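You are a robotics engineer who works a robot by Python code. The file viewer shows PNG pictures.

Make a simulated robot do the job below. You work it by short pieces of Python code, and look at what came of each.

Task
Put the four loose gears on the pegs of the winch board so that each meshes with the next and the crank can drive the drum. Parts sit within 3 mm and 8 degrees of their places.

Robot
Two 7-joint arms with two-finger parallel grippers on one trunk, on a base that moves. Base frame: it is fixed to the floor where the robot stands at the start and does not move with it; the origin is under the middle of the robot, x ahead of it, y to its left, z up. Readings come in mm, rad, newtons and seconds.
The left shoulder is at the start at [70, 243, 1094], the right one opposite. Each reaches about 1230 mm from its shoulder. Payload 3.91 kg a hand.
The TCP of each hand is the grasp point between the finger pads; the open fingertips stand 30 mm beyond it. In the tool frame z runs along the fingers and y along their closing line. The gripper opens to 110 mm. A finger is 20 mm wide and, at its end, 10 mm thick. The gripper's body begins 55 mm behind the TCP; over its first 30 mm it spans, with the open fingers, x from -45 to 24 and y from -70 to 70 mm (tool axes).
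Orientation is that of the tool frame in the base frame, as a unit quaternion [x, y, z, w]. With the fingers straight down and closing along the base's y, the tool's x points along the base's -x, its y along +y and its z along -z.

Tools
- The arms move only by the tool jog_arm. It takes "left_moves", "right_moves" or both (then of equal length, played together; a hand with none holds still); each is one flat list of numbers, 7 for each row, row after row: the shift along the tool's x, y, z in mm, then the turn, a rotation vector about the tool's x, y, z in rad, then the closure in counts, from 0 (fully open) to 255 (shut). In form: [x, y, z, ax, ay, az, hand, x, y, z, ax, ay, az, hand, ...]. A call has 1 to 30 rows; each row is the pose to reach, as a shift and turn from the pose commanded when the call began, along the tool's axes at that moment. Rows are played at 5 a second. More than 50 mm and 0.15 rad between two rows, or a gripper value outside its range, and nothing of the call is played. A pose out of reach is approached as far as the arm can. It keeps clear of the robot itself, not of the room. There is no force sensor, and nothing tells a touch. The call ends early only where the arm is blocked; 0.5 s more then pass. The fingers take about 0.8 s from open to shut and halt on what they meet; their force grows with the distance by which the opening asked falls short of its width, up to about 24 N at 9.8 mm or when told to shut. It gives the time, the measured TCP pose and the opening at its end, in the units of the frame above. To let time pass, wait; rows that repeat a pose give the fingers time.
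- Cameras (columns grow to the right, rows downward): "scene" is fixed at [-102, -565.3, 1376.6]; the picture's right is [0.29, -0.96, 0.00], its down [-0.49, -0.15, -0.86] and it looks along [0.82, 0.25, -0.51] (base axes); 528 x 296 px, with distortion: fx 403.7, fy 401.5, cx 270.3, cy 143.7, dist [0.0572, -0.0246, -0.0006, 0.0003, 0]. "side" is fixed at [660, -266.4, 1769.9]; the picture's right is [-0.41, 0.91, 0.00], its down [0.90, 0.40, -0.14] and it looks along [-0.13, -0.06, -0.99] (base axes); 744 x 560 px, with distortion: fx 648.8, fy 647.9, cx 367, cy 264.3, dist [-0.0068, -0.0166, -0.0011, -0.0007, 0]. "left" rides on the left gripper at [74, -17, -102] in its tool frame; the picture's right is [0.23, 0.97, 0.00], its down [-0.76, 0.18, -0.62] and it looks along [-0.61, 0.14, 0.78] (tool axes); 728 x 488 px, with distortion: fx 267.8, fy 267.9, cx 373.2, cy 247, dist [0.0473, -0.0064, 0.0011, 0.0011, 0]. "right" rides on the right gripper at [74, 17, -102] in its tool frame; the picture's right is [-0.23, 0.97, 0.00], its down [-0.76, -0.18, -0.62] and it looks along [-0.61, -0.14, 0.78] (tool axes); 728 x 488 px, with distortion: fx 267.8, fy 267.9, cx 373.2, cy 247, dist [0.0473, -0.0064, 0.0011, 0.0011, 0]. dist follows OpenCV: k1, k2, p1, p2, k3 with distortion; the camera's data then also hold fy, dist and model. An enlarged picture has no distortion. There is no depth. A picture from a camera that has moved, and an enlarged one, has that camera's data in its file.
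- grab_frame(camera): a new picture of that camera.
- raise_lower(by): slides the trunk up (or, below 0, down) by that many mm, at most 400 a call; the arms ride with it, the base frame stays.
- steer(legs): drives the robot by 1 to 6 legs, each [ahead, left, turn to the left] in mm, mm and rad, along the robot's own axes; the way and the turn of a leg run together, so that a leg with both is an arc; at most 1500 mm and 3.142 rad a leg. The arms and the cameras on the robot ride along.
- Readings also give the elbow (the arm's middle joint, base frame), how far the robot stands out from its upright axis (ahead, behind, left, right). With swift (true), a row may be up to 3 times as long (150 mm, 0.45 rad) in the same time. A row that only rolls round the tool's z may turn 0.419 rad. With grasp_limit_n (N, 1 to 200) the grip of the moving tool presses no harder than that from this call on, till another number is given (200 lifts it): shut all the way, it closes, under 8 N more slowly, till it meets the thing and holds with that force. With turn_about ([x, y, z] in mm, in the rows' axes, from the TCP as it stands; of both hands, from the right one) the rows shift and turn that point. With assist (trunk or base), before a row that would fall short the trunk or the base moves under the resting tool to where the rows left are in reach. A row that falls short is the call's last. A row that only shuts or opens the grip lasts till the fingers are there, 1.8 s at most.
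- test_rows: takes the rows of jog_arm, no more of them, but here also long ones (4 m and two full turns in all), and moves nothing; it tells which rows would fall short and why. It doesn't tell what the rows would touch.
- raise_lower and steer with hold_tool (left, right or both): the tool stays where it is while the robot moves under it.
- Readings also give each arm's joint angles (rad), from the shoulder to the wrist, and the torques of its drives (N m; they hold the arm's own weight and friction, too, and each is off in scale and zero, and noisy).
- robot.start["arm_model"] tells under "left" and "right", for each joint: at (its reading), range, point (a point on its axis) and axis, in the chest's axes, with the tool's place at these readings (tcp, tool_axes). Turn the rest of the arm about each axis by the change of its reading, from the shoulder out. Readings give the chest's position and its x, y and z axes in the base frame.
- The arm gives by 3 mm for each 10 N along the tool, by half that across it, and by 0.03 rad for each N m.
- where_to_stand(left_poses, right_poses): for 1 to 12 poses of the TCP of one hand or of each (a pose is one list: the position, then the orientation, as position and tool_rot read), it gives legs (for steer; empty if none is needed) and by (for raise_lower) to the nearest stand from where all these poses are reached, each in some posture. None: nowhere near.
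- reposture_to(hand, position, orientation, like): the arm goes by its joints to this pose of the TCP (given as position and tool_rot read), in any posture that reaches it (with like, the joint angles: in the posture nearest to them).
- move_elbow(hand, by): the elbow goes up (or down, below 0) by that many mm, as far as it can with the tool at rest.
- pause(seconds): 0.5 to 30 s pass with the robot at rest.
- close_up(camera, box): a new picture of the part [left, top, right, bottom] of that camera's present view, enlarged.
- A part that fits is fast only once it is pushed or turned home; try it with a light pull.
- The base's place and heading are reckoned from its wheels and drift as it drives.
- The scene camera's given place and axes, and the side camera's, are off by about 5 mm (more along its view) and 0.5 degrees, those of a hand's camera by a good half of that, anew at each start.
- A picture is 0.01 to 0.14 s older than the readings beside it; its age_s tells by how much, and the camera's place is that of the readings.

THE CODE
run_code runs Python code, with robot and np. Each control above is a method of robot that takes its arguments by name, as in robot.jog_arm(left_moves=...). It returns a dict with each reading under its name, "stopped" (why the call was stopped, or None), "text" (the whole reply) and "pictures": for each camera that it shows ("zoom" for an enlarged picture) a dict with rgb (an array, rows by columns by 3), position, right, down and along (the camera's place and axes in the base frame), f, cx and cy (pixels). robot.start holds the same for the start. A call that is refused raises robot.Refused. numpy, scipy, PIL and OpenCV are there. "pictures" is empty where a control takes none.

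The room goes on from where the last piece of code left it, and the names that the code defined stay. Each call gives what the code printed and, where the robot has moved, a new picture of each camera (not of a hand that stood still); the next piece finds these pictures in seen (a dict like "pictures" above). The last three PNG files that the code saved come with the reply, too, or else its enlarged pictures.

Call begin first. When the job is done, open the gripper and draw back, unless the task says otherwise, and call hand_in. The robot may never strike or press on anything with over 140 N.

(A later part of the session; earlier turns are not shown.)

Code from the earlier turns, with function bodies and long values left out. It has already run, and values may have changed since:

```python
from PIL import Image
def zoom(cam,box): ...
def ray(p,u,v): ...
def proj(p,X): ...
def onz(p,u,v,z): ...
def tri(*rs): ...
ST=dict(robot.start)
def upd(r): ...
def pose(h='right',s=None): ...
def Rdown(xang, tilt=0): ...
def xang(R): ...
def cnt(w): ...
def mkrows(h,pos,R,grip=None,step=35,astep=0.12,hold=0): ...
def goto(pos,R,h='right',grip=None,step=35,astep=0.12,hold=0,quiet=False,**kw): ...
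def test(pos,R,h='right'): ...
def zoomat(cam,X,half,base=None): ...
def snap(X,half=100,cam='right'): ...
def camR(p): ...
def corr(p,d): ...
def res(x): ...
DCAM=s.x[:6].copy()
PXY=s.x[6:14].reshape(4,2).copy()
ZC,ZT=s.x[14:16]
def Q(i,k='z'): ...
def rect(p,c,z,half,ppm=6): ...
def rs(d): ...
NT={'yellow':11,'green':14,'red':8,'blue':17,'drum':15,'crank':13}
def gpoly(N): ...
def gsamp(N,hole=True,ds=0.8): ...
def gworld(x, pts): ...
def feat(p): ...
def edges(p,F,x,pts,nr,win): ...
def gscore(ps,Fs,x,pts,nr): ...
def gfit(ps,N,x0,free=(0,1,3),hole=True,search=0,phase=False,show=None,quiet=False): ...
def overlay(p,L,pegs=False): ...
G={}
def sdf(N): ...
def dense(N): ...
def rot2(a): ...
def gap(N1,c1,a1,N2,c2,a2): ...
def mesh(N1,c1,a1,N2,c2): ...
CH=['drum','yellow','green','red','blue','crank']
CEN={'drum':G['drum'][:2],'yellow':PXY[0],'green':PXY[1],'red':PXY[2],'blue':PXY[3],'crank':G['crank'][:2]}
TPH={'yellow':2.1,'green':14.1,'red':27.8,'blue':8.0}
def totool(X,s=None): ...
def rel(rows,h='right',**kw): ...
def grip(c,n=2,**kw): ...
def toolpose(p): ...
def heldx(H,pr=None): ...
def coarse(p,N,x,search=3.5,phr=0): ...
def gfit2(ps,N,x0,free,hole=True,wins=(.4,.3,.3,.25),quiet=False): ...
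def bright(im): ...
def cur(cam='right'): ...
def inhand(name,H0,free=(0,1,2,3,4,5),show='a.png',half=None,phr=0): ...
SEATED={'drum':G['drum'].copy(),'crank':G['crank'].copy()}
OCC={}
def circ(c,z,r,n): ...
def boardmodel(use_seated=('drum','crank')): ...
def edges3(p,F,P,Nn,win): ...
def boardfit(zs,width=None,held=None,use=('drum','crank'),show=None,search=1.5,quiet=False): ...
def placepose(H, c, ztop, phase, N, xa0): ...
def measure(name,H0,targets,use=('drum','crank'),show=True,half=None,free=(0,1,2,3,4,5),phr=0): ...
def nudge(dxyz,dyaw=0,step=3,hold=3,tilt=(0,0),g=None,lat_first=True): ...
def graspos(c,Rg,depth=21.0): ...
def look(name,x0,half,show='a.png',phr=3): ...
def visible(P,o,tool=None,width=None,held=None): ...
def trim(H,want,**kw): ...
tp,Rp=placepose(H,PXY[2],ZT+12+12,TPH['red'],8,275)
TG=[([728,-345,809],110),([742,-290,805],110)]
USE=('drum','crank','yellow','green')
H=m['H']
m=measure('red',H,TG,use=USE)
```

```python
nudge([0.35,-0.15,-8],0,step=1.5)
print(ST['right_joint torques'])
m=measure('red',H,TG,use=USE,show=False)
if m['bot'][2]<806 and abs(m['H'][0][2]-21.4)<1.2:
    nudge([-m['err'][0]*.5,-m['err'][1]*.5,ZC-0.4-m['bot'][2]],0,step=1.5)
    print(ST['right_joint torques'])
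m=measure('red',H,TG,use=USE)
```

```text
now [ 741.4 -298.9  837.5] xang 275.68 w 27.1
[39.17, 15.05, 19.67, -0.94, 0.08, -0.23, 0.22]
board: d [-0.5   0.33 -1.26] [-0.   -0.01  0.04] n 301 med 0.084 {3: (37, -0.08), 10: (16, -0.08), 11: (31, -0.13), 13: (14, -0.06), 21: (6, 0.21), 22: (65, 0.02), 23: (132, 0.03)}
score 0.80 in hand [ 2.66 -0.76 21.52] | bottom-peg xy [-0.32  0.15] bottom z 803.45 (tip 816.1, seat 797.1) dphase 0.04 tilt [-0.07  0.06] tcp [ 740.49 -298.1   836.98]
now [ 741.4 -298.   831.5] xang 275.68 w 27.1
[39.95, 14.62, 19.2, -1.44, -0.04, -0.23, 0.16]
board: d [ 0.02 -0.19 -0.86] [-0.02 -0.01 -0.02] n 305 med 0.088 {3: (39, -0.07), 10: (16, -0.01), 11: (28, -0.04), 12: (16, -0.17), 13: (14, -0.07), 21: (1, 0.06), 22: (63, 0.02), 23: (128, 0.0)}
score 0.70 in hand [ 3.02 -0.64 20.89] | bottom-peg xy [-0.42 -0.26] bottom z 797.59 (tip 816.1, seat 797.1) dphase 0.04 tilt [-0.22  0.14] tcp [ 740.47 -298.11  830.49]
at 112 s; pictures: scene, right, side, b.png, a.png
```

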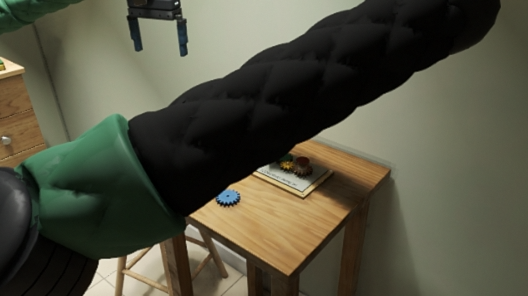

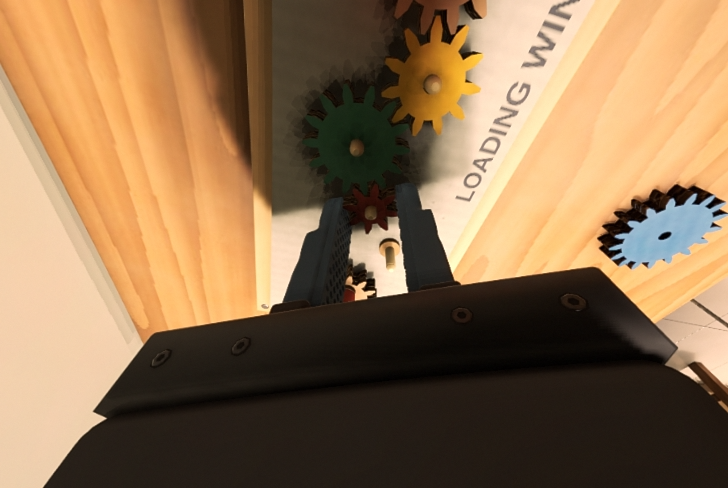

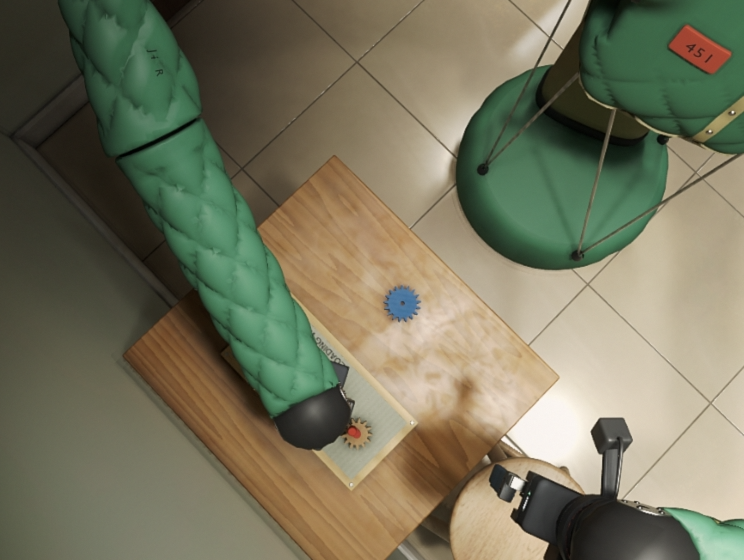

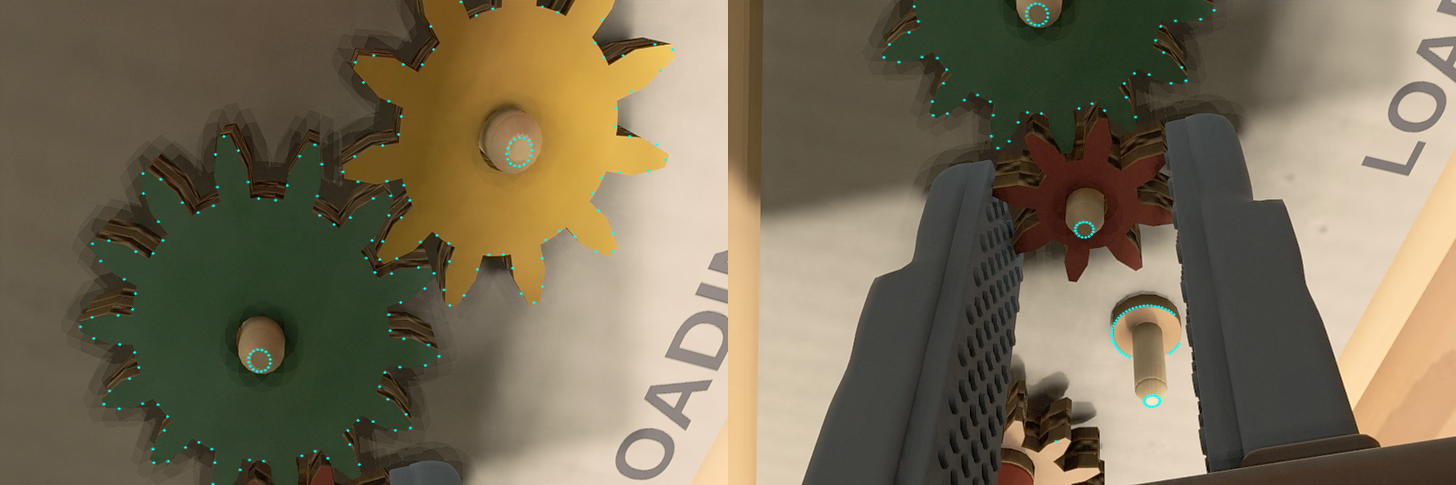

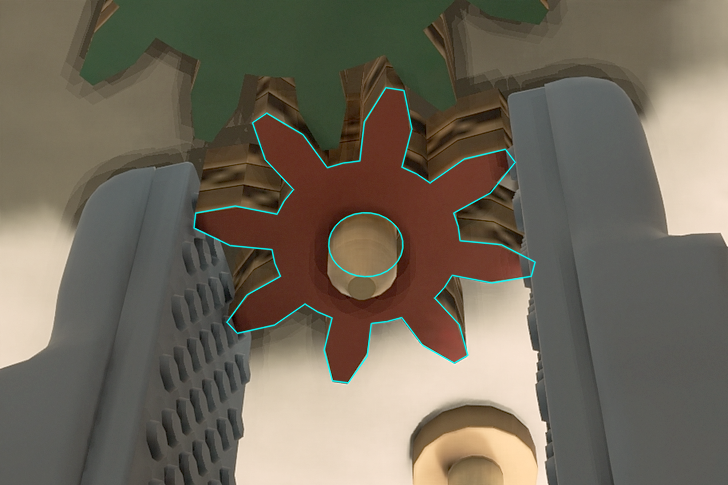

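```python
grip(cnt(37),4)
nudge([0,0,75],step=10,hold=2)
OCC[2]='red'
pf=cur(); zs=[zoomat('right',[742,-305,809],75,pf),zoomat('right',[750,-260,800],90,pf),zoomat('right',[730,-345,809],90,pf)]
d=boardfit(zs,use=USE)
q=corr(corr(zs[0],DCAM),d)
x,sc=coarse(q,8,[*PXY[2],809,28.1,0,0],search=1.4,phr=4); x=gfit2([q],8,x,(0,1,2,3,4,5)); SEATED['red']=x
xy=gfit2([q],14,SEATED['green'],(0,1,2,3))
q['rgb']=bright(q['rgb']);Image.fromarray(overlay(q,[(8,x),(14,xy)])).save('a.png')
print('blue ideal from red',mesh(8,x,x[3],17,PXY[3]),'from crank',mesh(13,G['crank'],G['crank'][3],17,PXY[3]))
for b in np.arange(5,11.1,1): print(b,round(gap(8,x,x[3],17,PXY[3],b),2),round(gap(13,G['crank'],G['crank'][3],17,PXY[3],b),2))
```

```text
now [ 741.2 -298.2  831.7] xang 275.75 w 37.1
now [ 741.5 -298.4  906.7] xang 275.75 w 37.1
board: d [ 0.28 -0.84 -0.91] [ 0.06 -0.08  0.01] n 461 med 0.090 {3: (98, -0.07), 10: (16, -0.03), 11: (27, -0.1), 12: (28, 0.11), 13: (14, -0.01), 20: (6, 0.31), 21: (35, 0.17), 22: (76, 0.04), 23: (161, 0.03)}
N 8 fit [ 741.55 -300.7   808.19   28.19   -0.03    0.69] dil 0.04 med 0.045 inl 1.00
N 14 fit [ 743.55 -334.35  809.17   13.73   -0.22    0.26] dil 0.00 med 0.046 inl 0.92
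blue ideal from red 7.350072943576368 from crank 8.255046703588945
5.0 -0.05 -0.26
6.0 0.43 0.18
7.0 0.83 0.6
8.0 0.53 0.99
9.0 0.1 0.76
10.0 -0.35 0.36
11.0 -0.78 -0.07
at 115 s; pictures: scene, right, side, a.png
```

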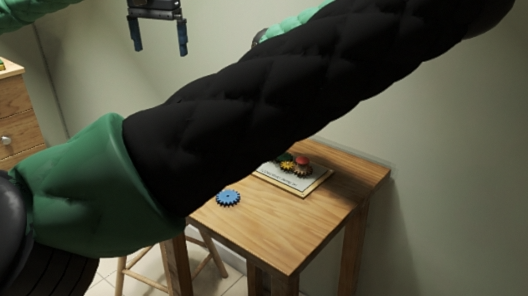

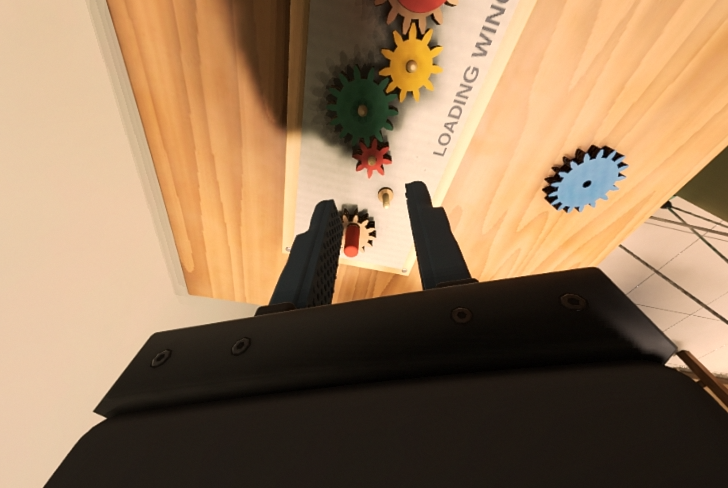

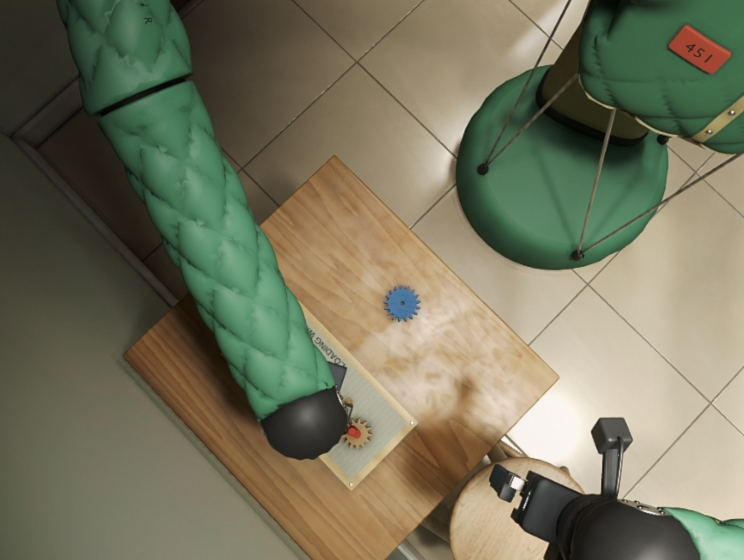

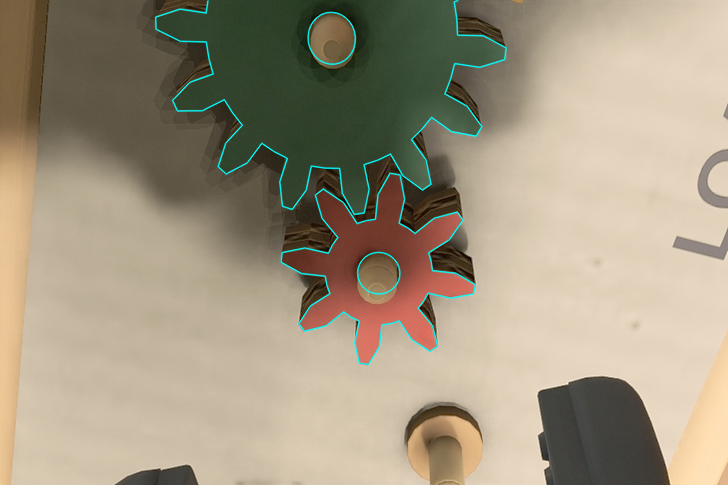

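```python
TPH['blue']=7.5
SEATED['red'][2]=808.9; SEATED['red'][4:]=0
Rg=Rdown(188.9)
cur(); goto([575,-252,905],Rg,grip=cnt(72))
cur(); goto([567,-249.5,850],Rg,step=20,hold=2)
H,x=look('blue',np.r_[567,-249.4,793,14.2,0,0],90,show='b.png')
tp=x[:3]-Rg.apply([0,-0.5,21]); cur(); goto(tp+[0,0,5],Rg,step=8,hold=2)
H,x=look('blue',x,100)
```

```text
right at [ 577.8 -251.8  903. ] err [ 2.8  0.2 -2. ] rot err deg [-0.1  -0.24 -0.41] w 72.2
right at [ 566.3 -250.1  849.6] err [-0.7 -0.6 -0.4] rot err deg [0.11 0.01 0.28] w 72.2
N 17 fit [ 567.26 -248.46  792.67   14.3     0.      0.  ] dil 0.01 med 0.042 inl 1.00
score 0.56 rel tool [-1.49 -1.15 57.26] closing line minus tooth 0.1 (pitch 21.2)
right at [ 568.2 -250.3  817.6] err [ 1.01 -2.33 -1.07] rot err deg [0.11 0.01 0.16] w 72.2
N 17 fit [ 566.19 -248.75  792.7    14.27    0.      0.  ] dil 0.00 med 0.041 inl 0.98
score 0.56 rel tool [ 0.82  0.79 24.91] closing line minus tooth 0.1 (pitch 21.2)
at 122 s; pictures: scene, right, side, b.png, a.png
```

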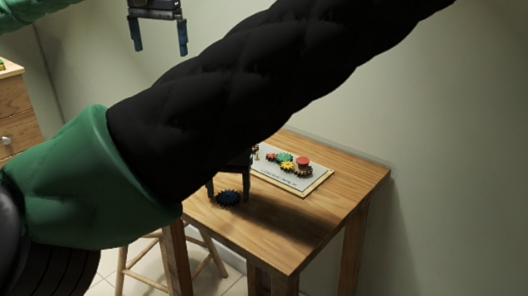

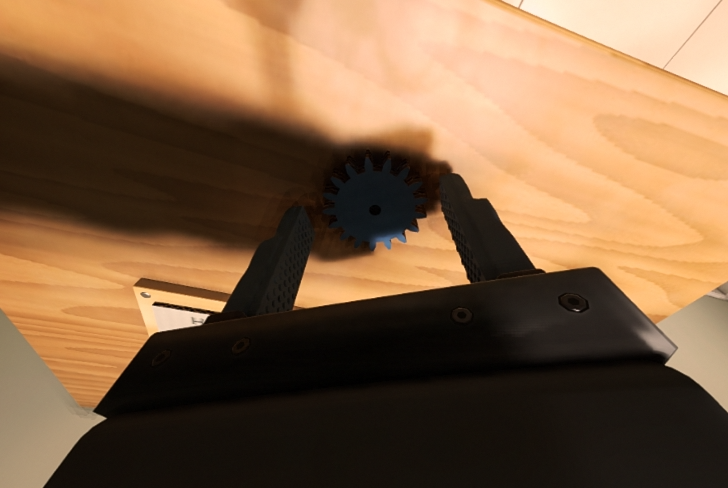

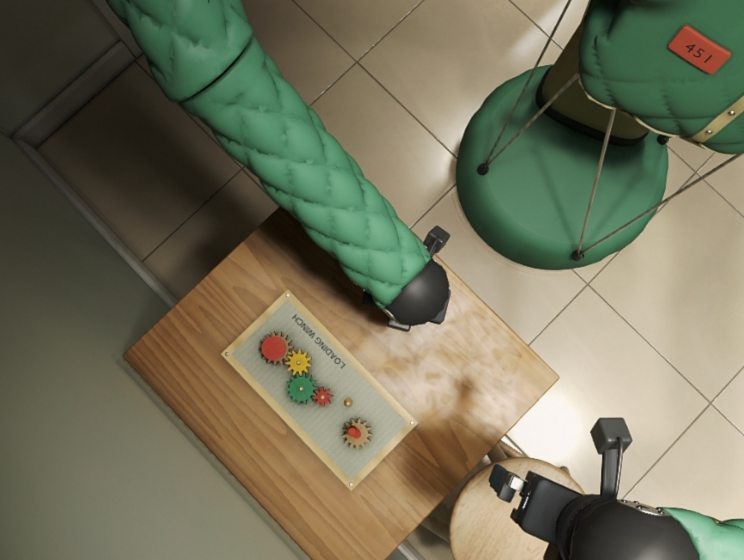

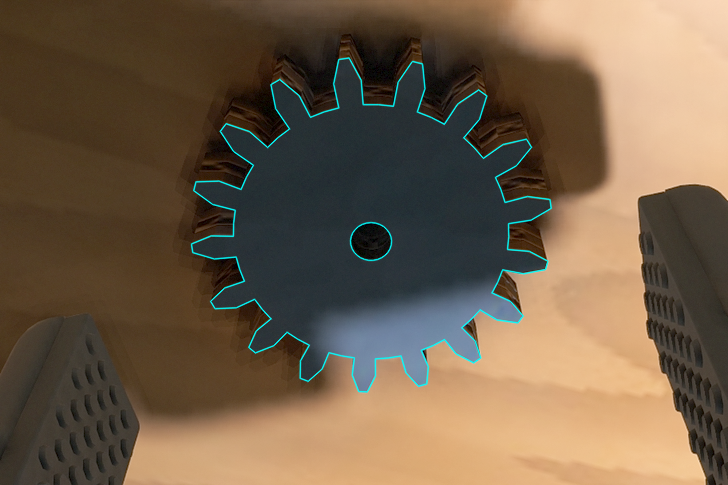

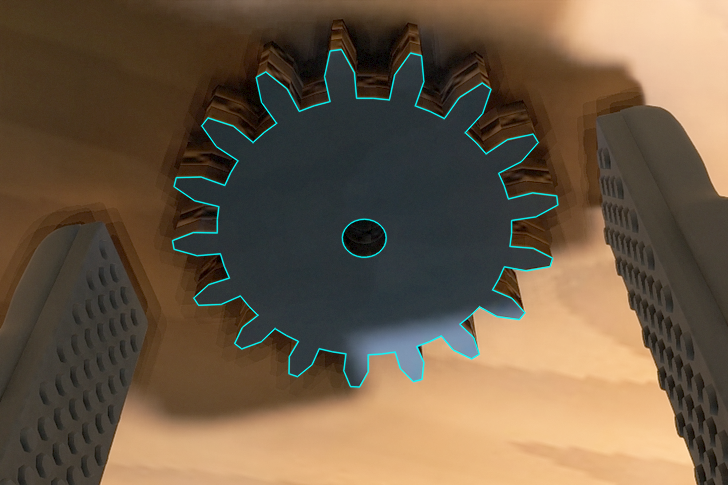

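```python
trim(H,[0.3,-0.5,21],step=2,hold=2)
H,x=look('blue',x,100)
assert abs(H[0][0])<2 and 19<H[0][2]<23
grip(cnt(60)); grip(255,3)
nudge([0,0,40],step=8,hold=2)
H,x=inhand('blue',(np.array([H[0][0],-0.6,H[0][2]]),H[1]),phr=2,show='c.png')
assert 52<ST['right_width']<58
tp,Rp=placepose(H,PXY[3],850+12,TPH['blue'],17,246); print(tp,xang(Rp))
cur(); goto([575,-250,915],pose()[1])
cur(); goto([tp[0],tp[1],915],Rp,hold=1)
cur(); goto(tp,Rp,step=12,hold=2)
TG=[([735,-325,809],110),([750,-255,805],110)]
USE=('drum','crank','yellow','green','red')
m=measure('blue',H,TG,use=USE)
```

```text
now [ 566.6 -249.2  815.5] xang 189.18 w 72.2
N 17 fit [ 566.72 -249.5   793.74   14.25    0.      0.  ] dil 0.00 med 0.038 inl 0.99
score 0.58 rel tool [ 0.49 -0.42 21.86] closing line minus tooth 0.1 (pitch 21.2)
now [ 566.4 -248.9  815.9] xang 188.49 w 60.0
now [ 566.5 -248.8  815.3] xang 188.60 w 55.7
now [ 565.7 -250.1  855.2] xang 188.60 w 55.7
N 17 fit [ 565.8  -250.83  832.51   14.23   -0.23    0.03] dil 0.01 med 0.042 inl 0.98
score 0.48 in hand [ 0.98 -0.81 21.65] axis [ -0.03  -0.08 -57.3 ] phase-xang 16.21
[ 734.32 -262.13  883.65] 245.41005707673654
right at [ 574.7 -251.3  915.2] err [-0.3 -1.3  0.2] rot err deg [-0.05  0.11 -0.01] w 55.7
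right at [ 733.7 -262.4  913.6] err [-0.62 -0.27 -1.4 ] rot err deg [ 0.19 -0.2   0.25] w 55.7
right at [ 737.5 -262.2  885.4] err [ 3.18 -0.07  1.75] rot err deg [ 0.13  0.31 -0.06] w 55.7
board: d [-0.31 -0.08  0.4 ] [0.04 0.04 0.05] n 308 med 0.120 {11: (15, -0.14), 12: (23, -0.18), 22: (26, 0.05), 23: (112, 0.09), 24: (132, 0.08)}
score 0.55 in hand [ 0.89 -0.83 21.84] | bottom-peg xy [ 1.04 -0.23] bottom z 851.50 (tip 816.1, seat 797.1) dphase 0.04 tilt [0.45 0.16] tcp [ 735.4  -262.6   885.34]
at 132 s; pictures: scene, right, side, c.png, b.png, a.png
```

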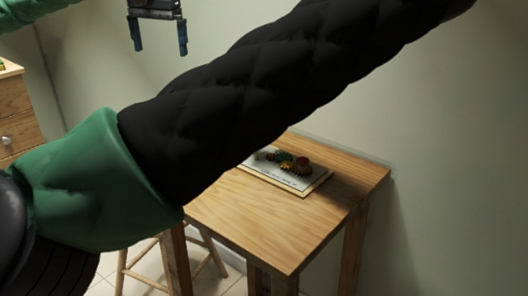

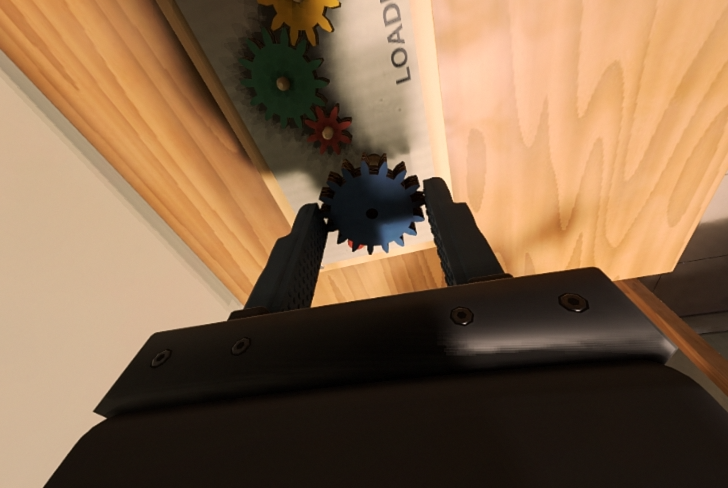

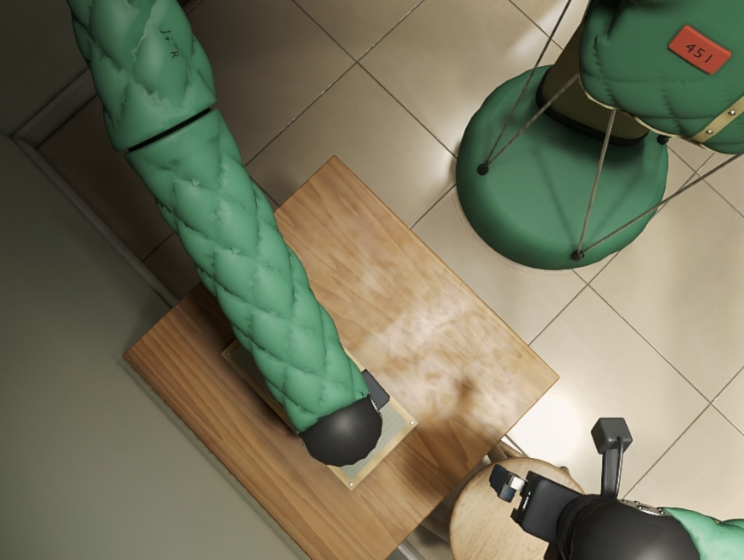

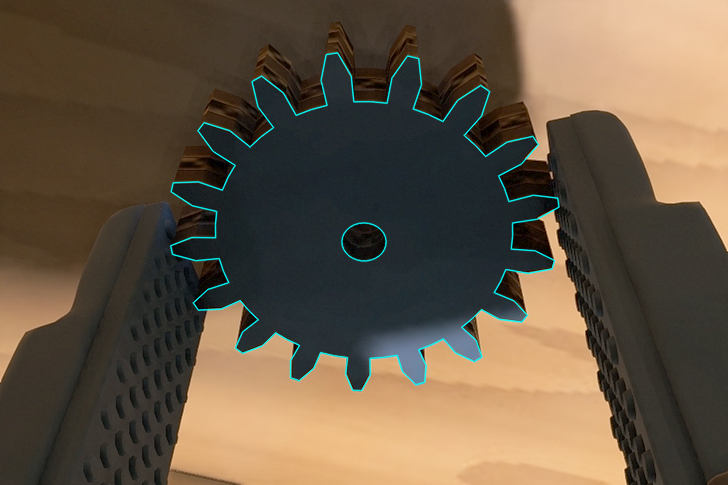

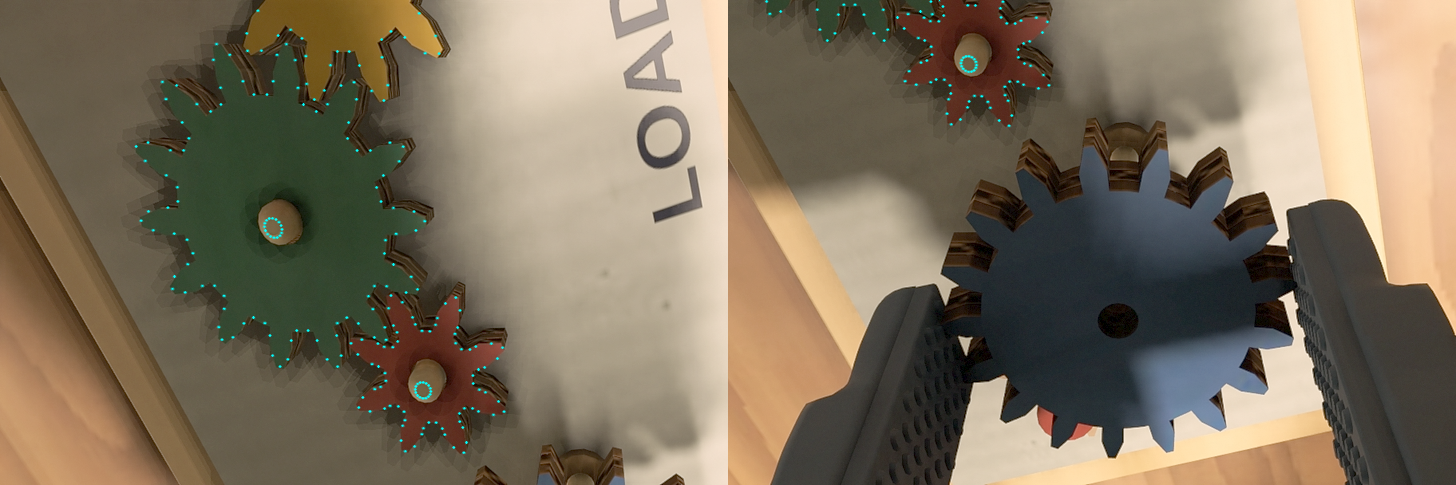

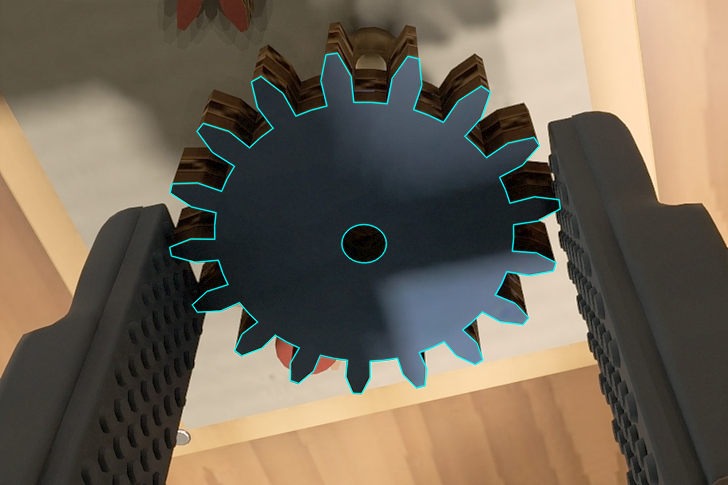

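```python
nudge([-m['err'][0]-0.6,-m['err'][1]-0.4,819-m['bot'][2]],-m['dph'],step=3)
m=measure('blue',H,TG,use=USE)
```

```text
now [ 734. -263.  851.] xang 245.35 w 55.7
board: d [ 0.24 -0.1   0.4 ] [ 0.02 -0.03  0.01] n 299 med 0.108 {11: (15, 0.01), 12: (28, -0.12), 21: (33, 0.08), 22: (16, -0.0), 23: (102, 0.09), 24: (105, 0.03)}
score 0.55 in hand [ 0.84 -0.84 21.81] | bottom-peg xy [-1.16 -0.25] bottom z 816.61 (tip 816.1, seat 797.1) dphase 0.02 tilt [ 0.41 -0.09] tcp [ 733.13 -262.61  850.43]
at 135 s; pictures: scene, right, side, b.png, a.png
```

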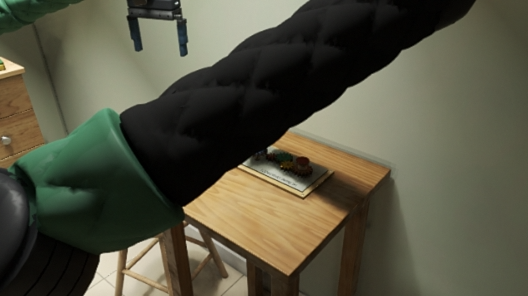

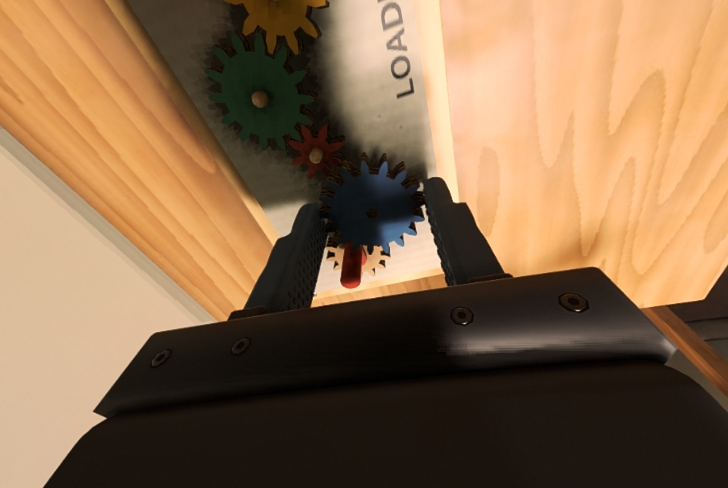

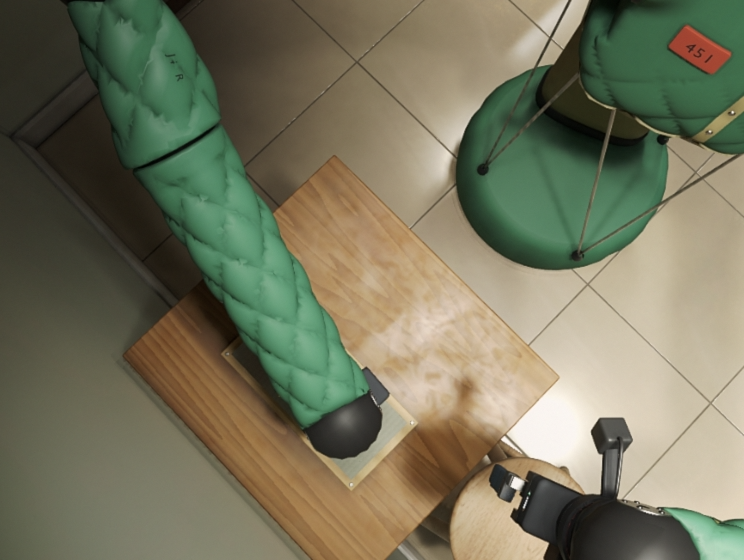

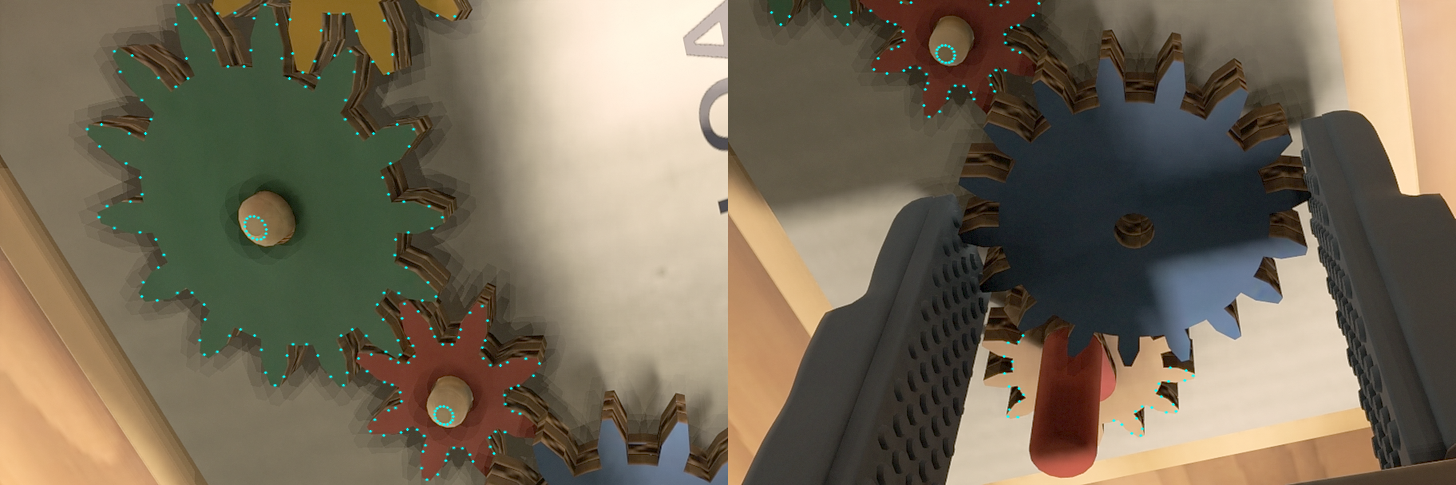

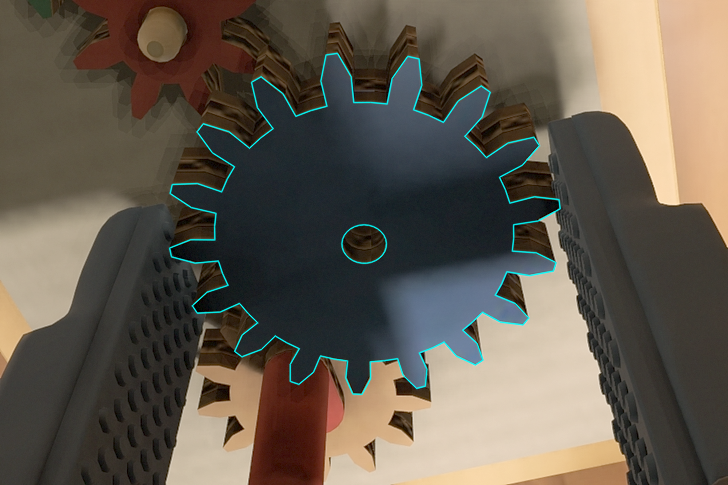

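```python
nudge([1.0,0.2,0],0,hold=2)
m=measure('blue',H,TG,use=USE,show=False)
if np.linalg.norm(m['err'])<0.9:
    nudge([-m['err'][0]*.6,-m['err'][1]*.6,811.8-m['bot'][2]],0,step=1.5)
    print(ST['right_joint torques'])
m=measure('blue',H,TG,use=USE)
xb=m['x']; print('gaps',gap(8,SEATED['red'],SEATED['red'][3],17,m['bot'],xb[3]),gap(13,G['crank'],G['crank'][3],17,m['bot'],xb[3]))
```

```text
now [ 735.7 -263.   850.6] xang 245.35 w 55.7
board: d [-0.8  -0.6   0.01] [ 0.11 -0.03  0.08] n 306 med 0.105 {11: (14, -0.07), 12: (29, -0.17), 21: (32, 0.06), 22: (17, 0.04), 23: (104, 0.07), 24: (110, 0.04)}
score 0.55 in hand [ 0.88 -0.82 21.76] | bottom-peg xy [ 0.04 -0.11] bottom z 817.02 (tip 816.1, seat 797.1) dphase 0.03 tilt [ 0.31 -0.04] tcp [ 734.37 -262.41  850.77]
now [ 735.6 -262.5  846. ] xang 245.35 w 55.7
[40.23, 14.89, 19.93, -3.65, -0.44, 0.52, 0.19]
board: d [ 0.4   0.11 -0.03] [ 0.05 -0.   -0.06] n 296 med 0.108 {11: (16, -0.05), 12: (28, -0.13), 21: (39, 0.12), 22: (12, 0.01), 23: (102, 0.06), 24: (99, 0.03)}
score 0.51 in hand [ 0.85 -0.82 21.8 ] | bottom-peg xy [ 0.23 -0.02] bottom z 812.50 (tip 816.1, seat 797.1) dphase 0.03 tilt [0.39 0.16] tcp [ 734.65 -262.39  846.3 ]
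gaps 0.5177310982515467 0.5970584150816188
at 138 s; pictures: scene, right, side, b.png, a.png
```

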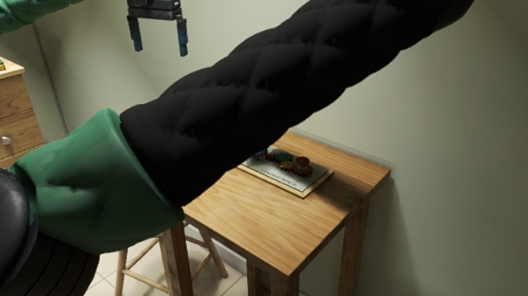

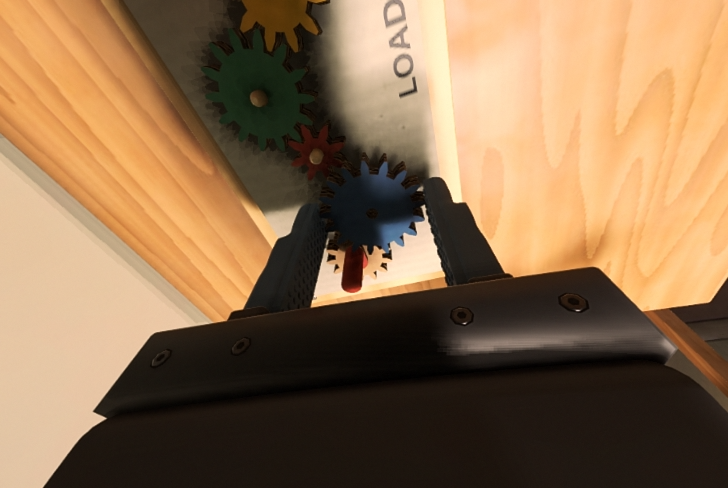

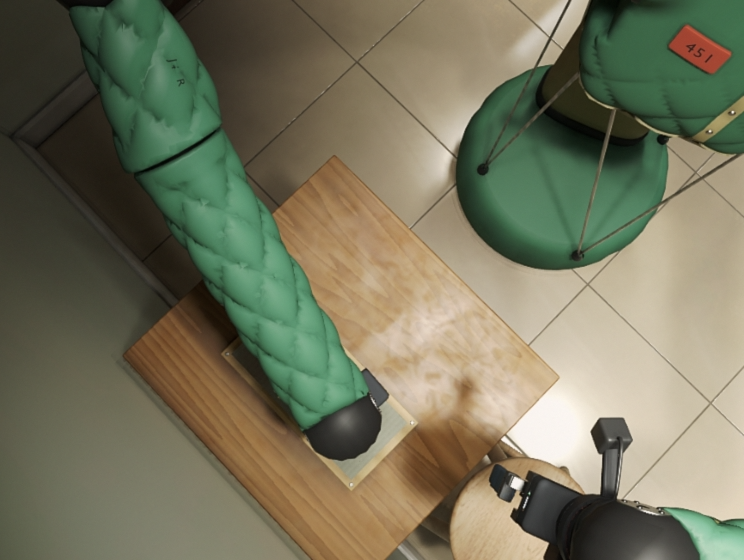

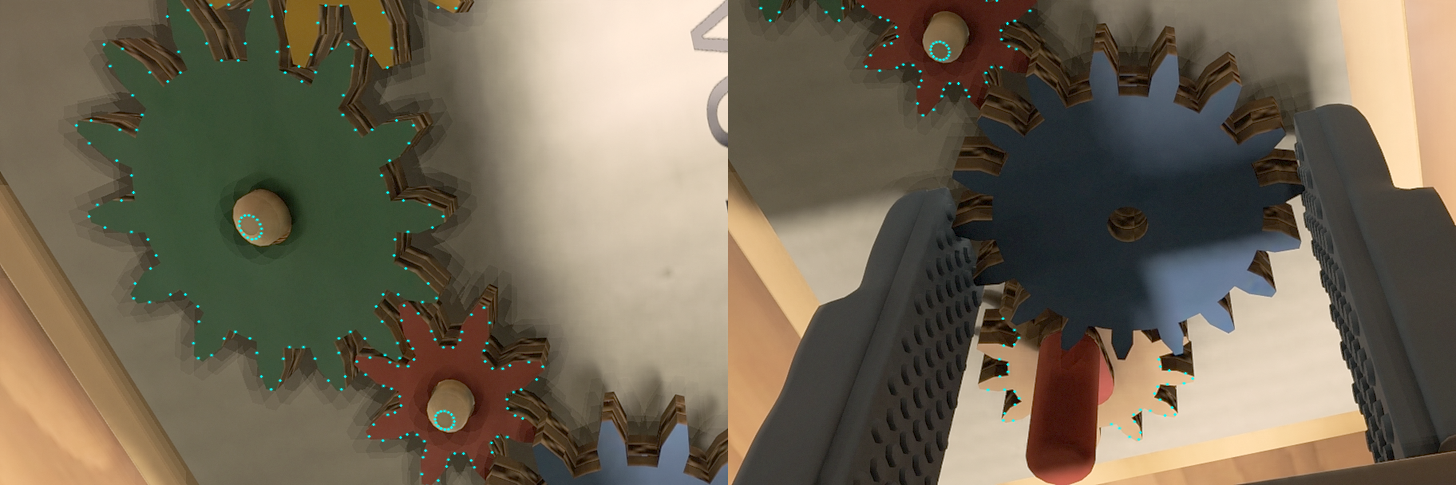

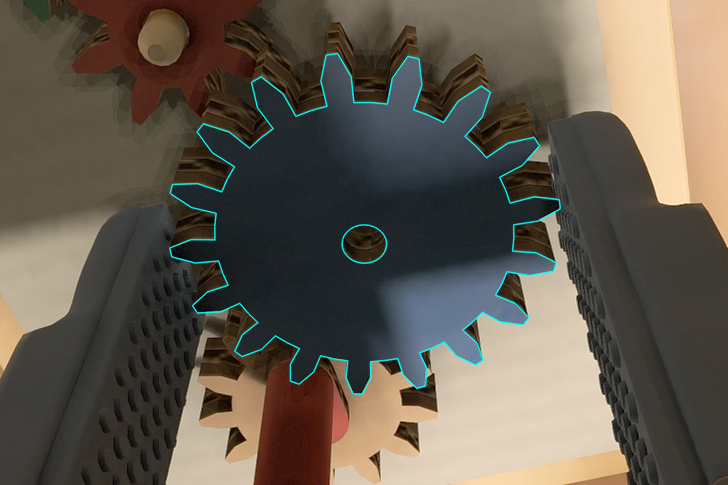

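```python
nudge([-0.15,0,-7],0,step=1.2)
print(ST['right_joint torques'])
m=measure('blue',H,TG,use=USE,show=False)
if m['bot'][2]<807 and abs(m['H'][0][2]-21.8)<0.8 and np.abs(m['x'][4:]).max()<1.5:
    nudge([-m['err'][0]*.5,-m['err'][1]*.5,ZC-0.4-m['bot'][2]],0,step=1.5)
    print(ST['right_joint torques'])
m=measure('blue',H,TG,use=USE)
```

```text
now [ 734.9 -264.5  838.2] xang 245.35 w 55.7
[41.23, 14.72, 20.16, -2.95, -0.32, 0.41, 0.17]
board: d [-0.58 -0.29  0.12] [0.06 0.02 0.01] n 284 med 0.113 {11: (13, 0.01), 12: (29, -0.14), 21: (38, 0.09), 22: (10, 0.01), 23: (102, 0.08), 24: (92, 0.04)}
score 0.59 in hand [ 0.83 -0.82 21.84] | bottom-peg xy [0.23 0.04] bottom z 804.72 (tip 816.1, seat 797.1) dphase -0.03 tilt [0.32 0.11] tcp [ 734.64 -262.31  838.56]
now [ 734.9 -263.6  832.1] xang 245.35 w 55.7
[40.91, 14.31, 20.02, -2.47, -0.19, 0.64, 0.18]
board: d [ 0.01  0.54 -0.11] [-0.04  0.01  0.01] n 282 med 0.105 {11: (13, 0.13), 12: (26, -0.08), 13: (14, -0.11), 21: (40, 0.07), 22: (6, -0.05), 23: (94, 0.06), 24: (89, 0.07)}
score 0.57 in hand [ 0.84 -0.82 21.83] | bottom-peg xy [0.15 0.1 ] bottom z 797.83 (tip 816.1, seat 797.1) dphase 0.07 tilt [0.34 0.03] tcp [ 734.53 -262.24  831.66]
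at 142 s; pictures: scene, right, side, b.png, a.png
```

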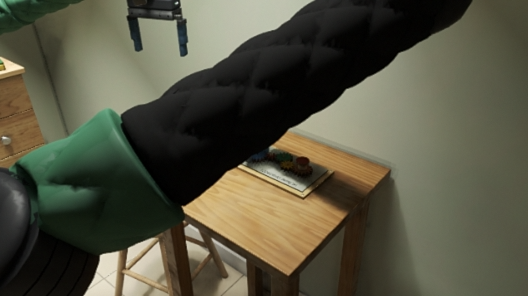

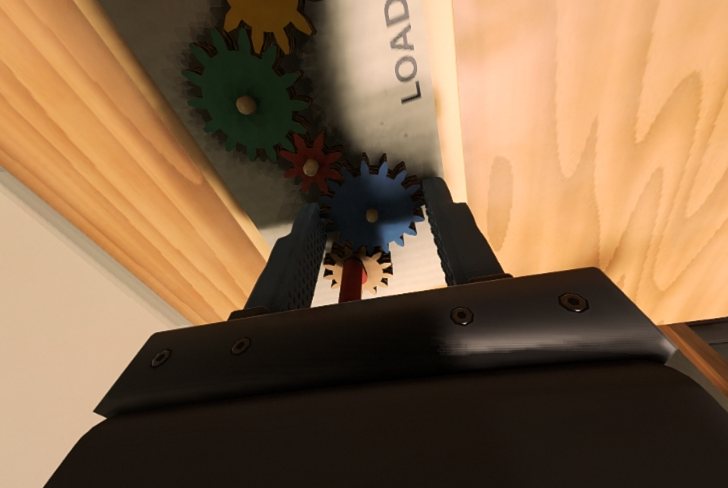

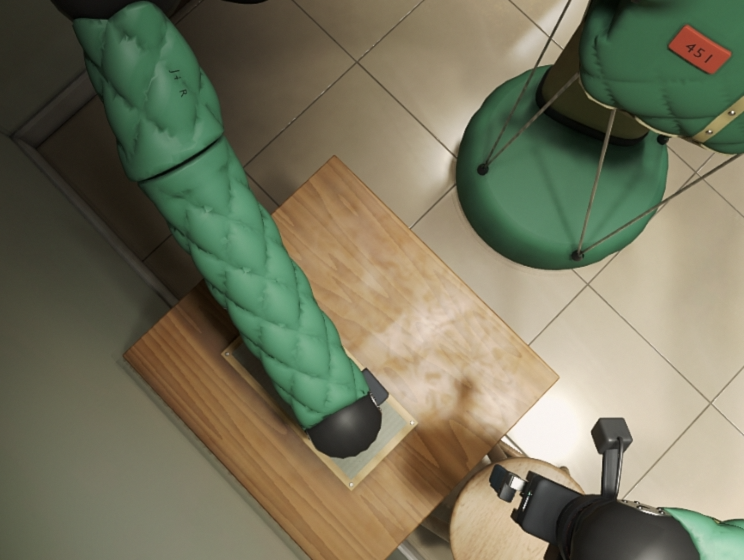

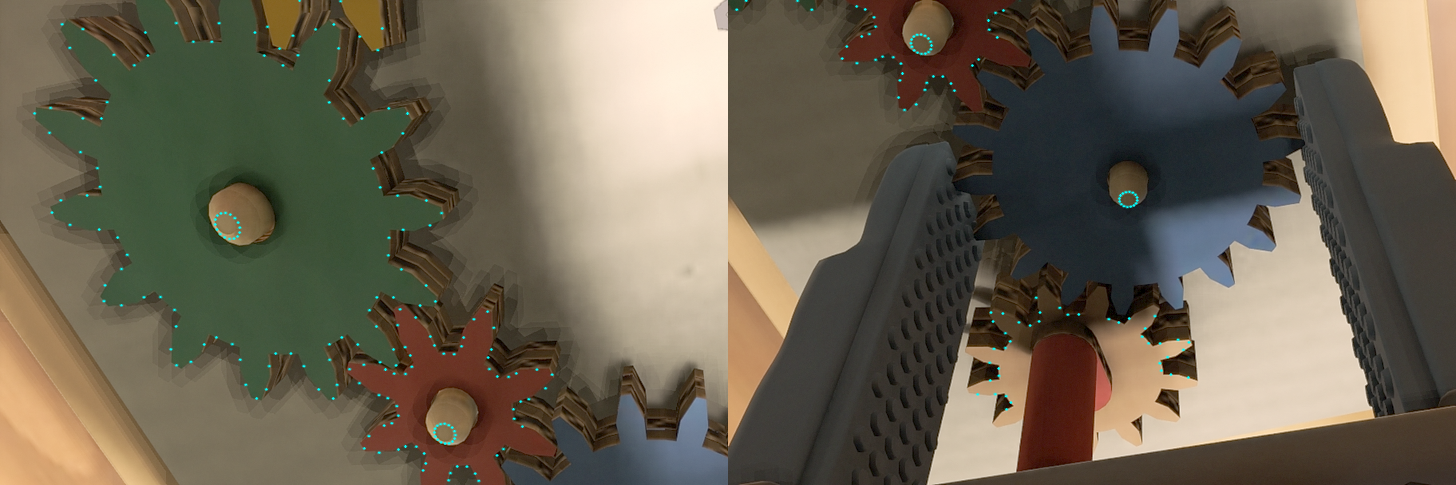

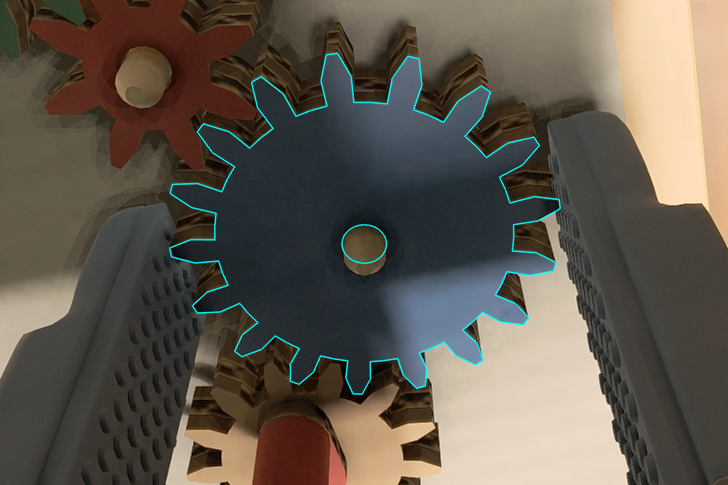

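```python
nudge([0,0,-0.6],0,step=1,hold=2)
grip(cnt(65),4)
nudge([0,0,85],step=10,hold=1)
OCC[3]='blue'; SEATED['blue']=np.r_[PXY[3],809,7.5,0,0]
USE=('drum','crank','yellow','green','red','blue')
FV=[]
for pos,xa in (([745,-315,935],200),([730,-305,935],130)):
    cur(); goto(pos,Rdown(xa),grip=0,hold=3)
    pf=cur(); zs={n:zoomat('right',SEATED[n][:3],62,pf) for n in CH}
    d=boardfit(list(zs.values()),use=USE,quiet=True)
    FV.append({n:corr(corr(z,DCAM),d) for n,z in zs.items()})
FIN={}
for n in CH:
    print(n,end=' '); FIN[n]=gfit2([f[n] for f in FV],NT[n],SEATED[n],(0,1,2,3,4,5),hole=False)
    print('   off peg',FIN[n][:2]-CEN[n])
for a,b in zip(CH,CH[1:]): print(a,b,'dist %.1f'%np.linalg.norm(FIN[a][:2]-FIN[b][:2]),'pitch sum',1.5*(NT[a]+NT[b]),'tooth gap %.2f'%gap(NT[a],FIN[a],FIN[a][3],NT[b],FIN[b],FIN[b][3]))
Image.fromarray(zoomat('right',[738,-310,809],150,pf)['rgb']).save('a.png')
```

```text
now [ 734.8 -263.4  831.7] xang 245.35 w 55.7
now [ 736.3 -261.9  831.9] xang 245.35 w 65.6
now [ 734.7 -262.5  916.6] xang 245.35 w 65.6
right at [ 744.4 -314.8  934.4] err [-0.6  0.2 -0.6] rot err deg [ 0.09  0.13 -0.08] w 110.1
right at [ 731.1 -305.   933.3] err [ 1.1  0.  -1.7] rot err deg [ 0.11 -0.3  -0.16] w 110.1
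drum N 15 fit [ 705.56 -393.13  809.21   22.19    0.04    0.04] dil 0.03 med 0.050 inl 1.00
   off peg [-0.05  0.32]
yellow N 11 fit [ 710.86 -353.77  808.93    2.54    0.02    0.02] dil 0.03 med 0.051 inl 1.00
   off peg [ 0.27 -0.32]
green N 14 fit [ 743.59 -334.33  809.     13.75    0.08    0.06] dil 0.03 med 0.049 inl 1.00
   off peg [ 0.24 -0.09]
red N 8 fit [ 741.46 -300.97  809.14   28.26    0.14    0.46] dil 0.02 med 0.050 inl 0.99
   off peg [-0.3 -0.2]
blue N 17 fit [ 734.71 -263.24  809.32    7.65    0.15   -0.02] dil 0.02 med 0.047 inl 0.99
   off peg [0.02 0.11]
crank N 13 fit [ 768.87 -233.93  810.06   27.24   -0.28   -0.02] dil 0.01 med 0.056 inl 1.00
   off peg [-0.7  -0.28]
drum yellow dist 39.7 pitch sum 39.0 tooth gap 0.52
yellow green dist 38.1 pitch sum 37.5 tooth gap 0.87
green red dist 33.4 pitch sum 33.0 tooth gap 0.20
red blue dist 38.3 pitch sum 37.5 tooth gap 0.61
blue crank dist 45.0 pitch sum 45.0 tooth gap 0.45
at 152 s; pictures: scene, right, side, a.png
```

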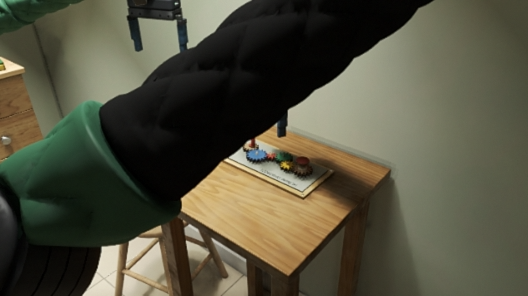

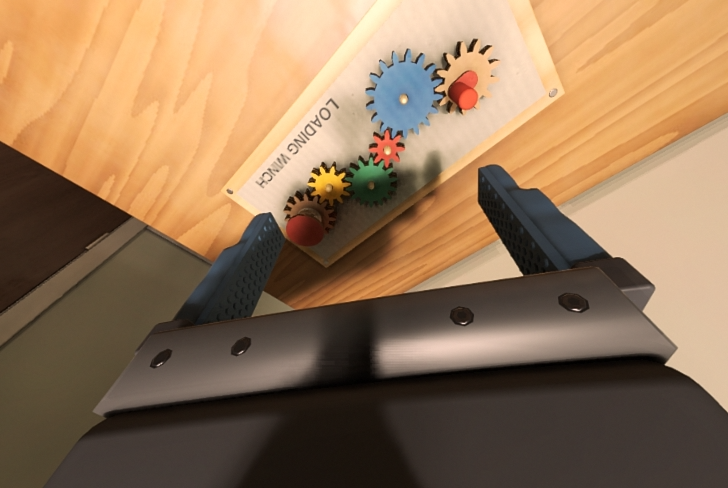

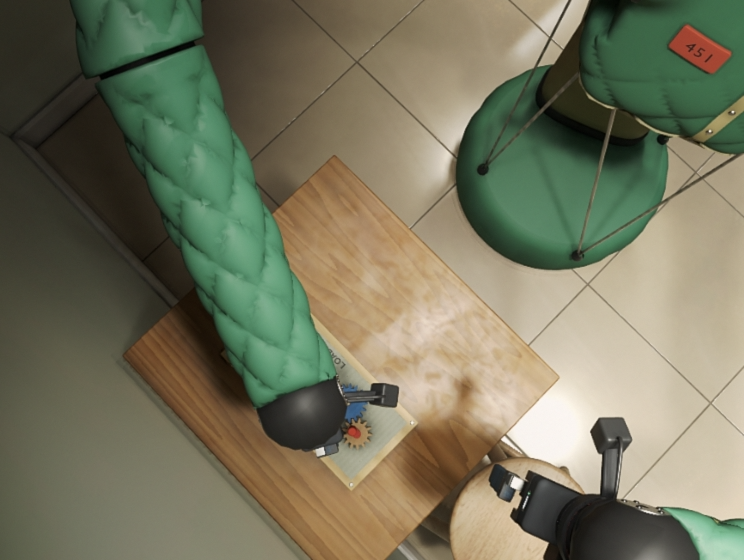

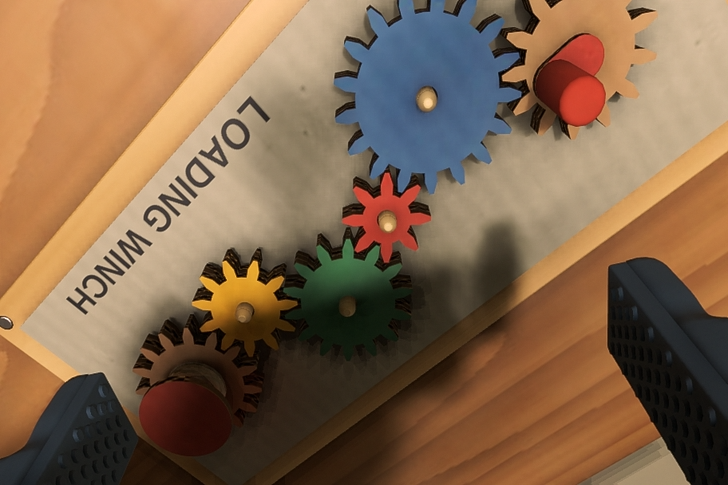

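```python
cur(); goto([690,-340,1010],Rdown(160))
cur(); goto([490,-620,1080],Rdown(180),hold=2)
upd(robot.pause(seconds=2))
f1=zoom('side',[235,315,405,465]); f2=zoom('scene',[232,126,326,186])
```

```text
right at [ 689.7 -339.3 1011.7] err [-0.3  0.7  1.7] rot err deg [ 0.09 -0.13 -0.04] w 110.1
right at [ 490.2 -620.4 1080.7] err [ 0.2 -0.4  0.7] rot err deg [0.   0.11 0.  ] w 110.1
at 158 s; pictures: scene, right, side, 365_zoom.png, 366_zoom.png
```

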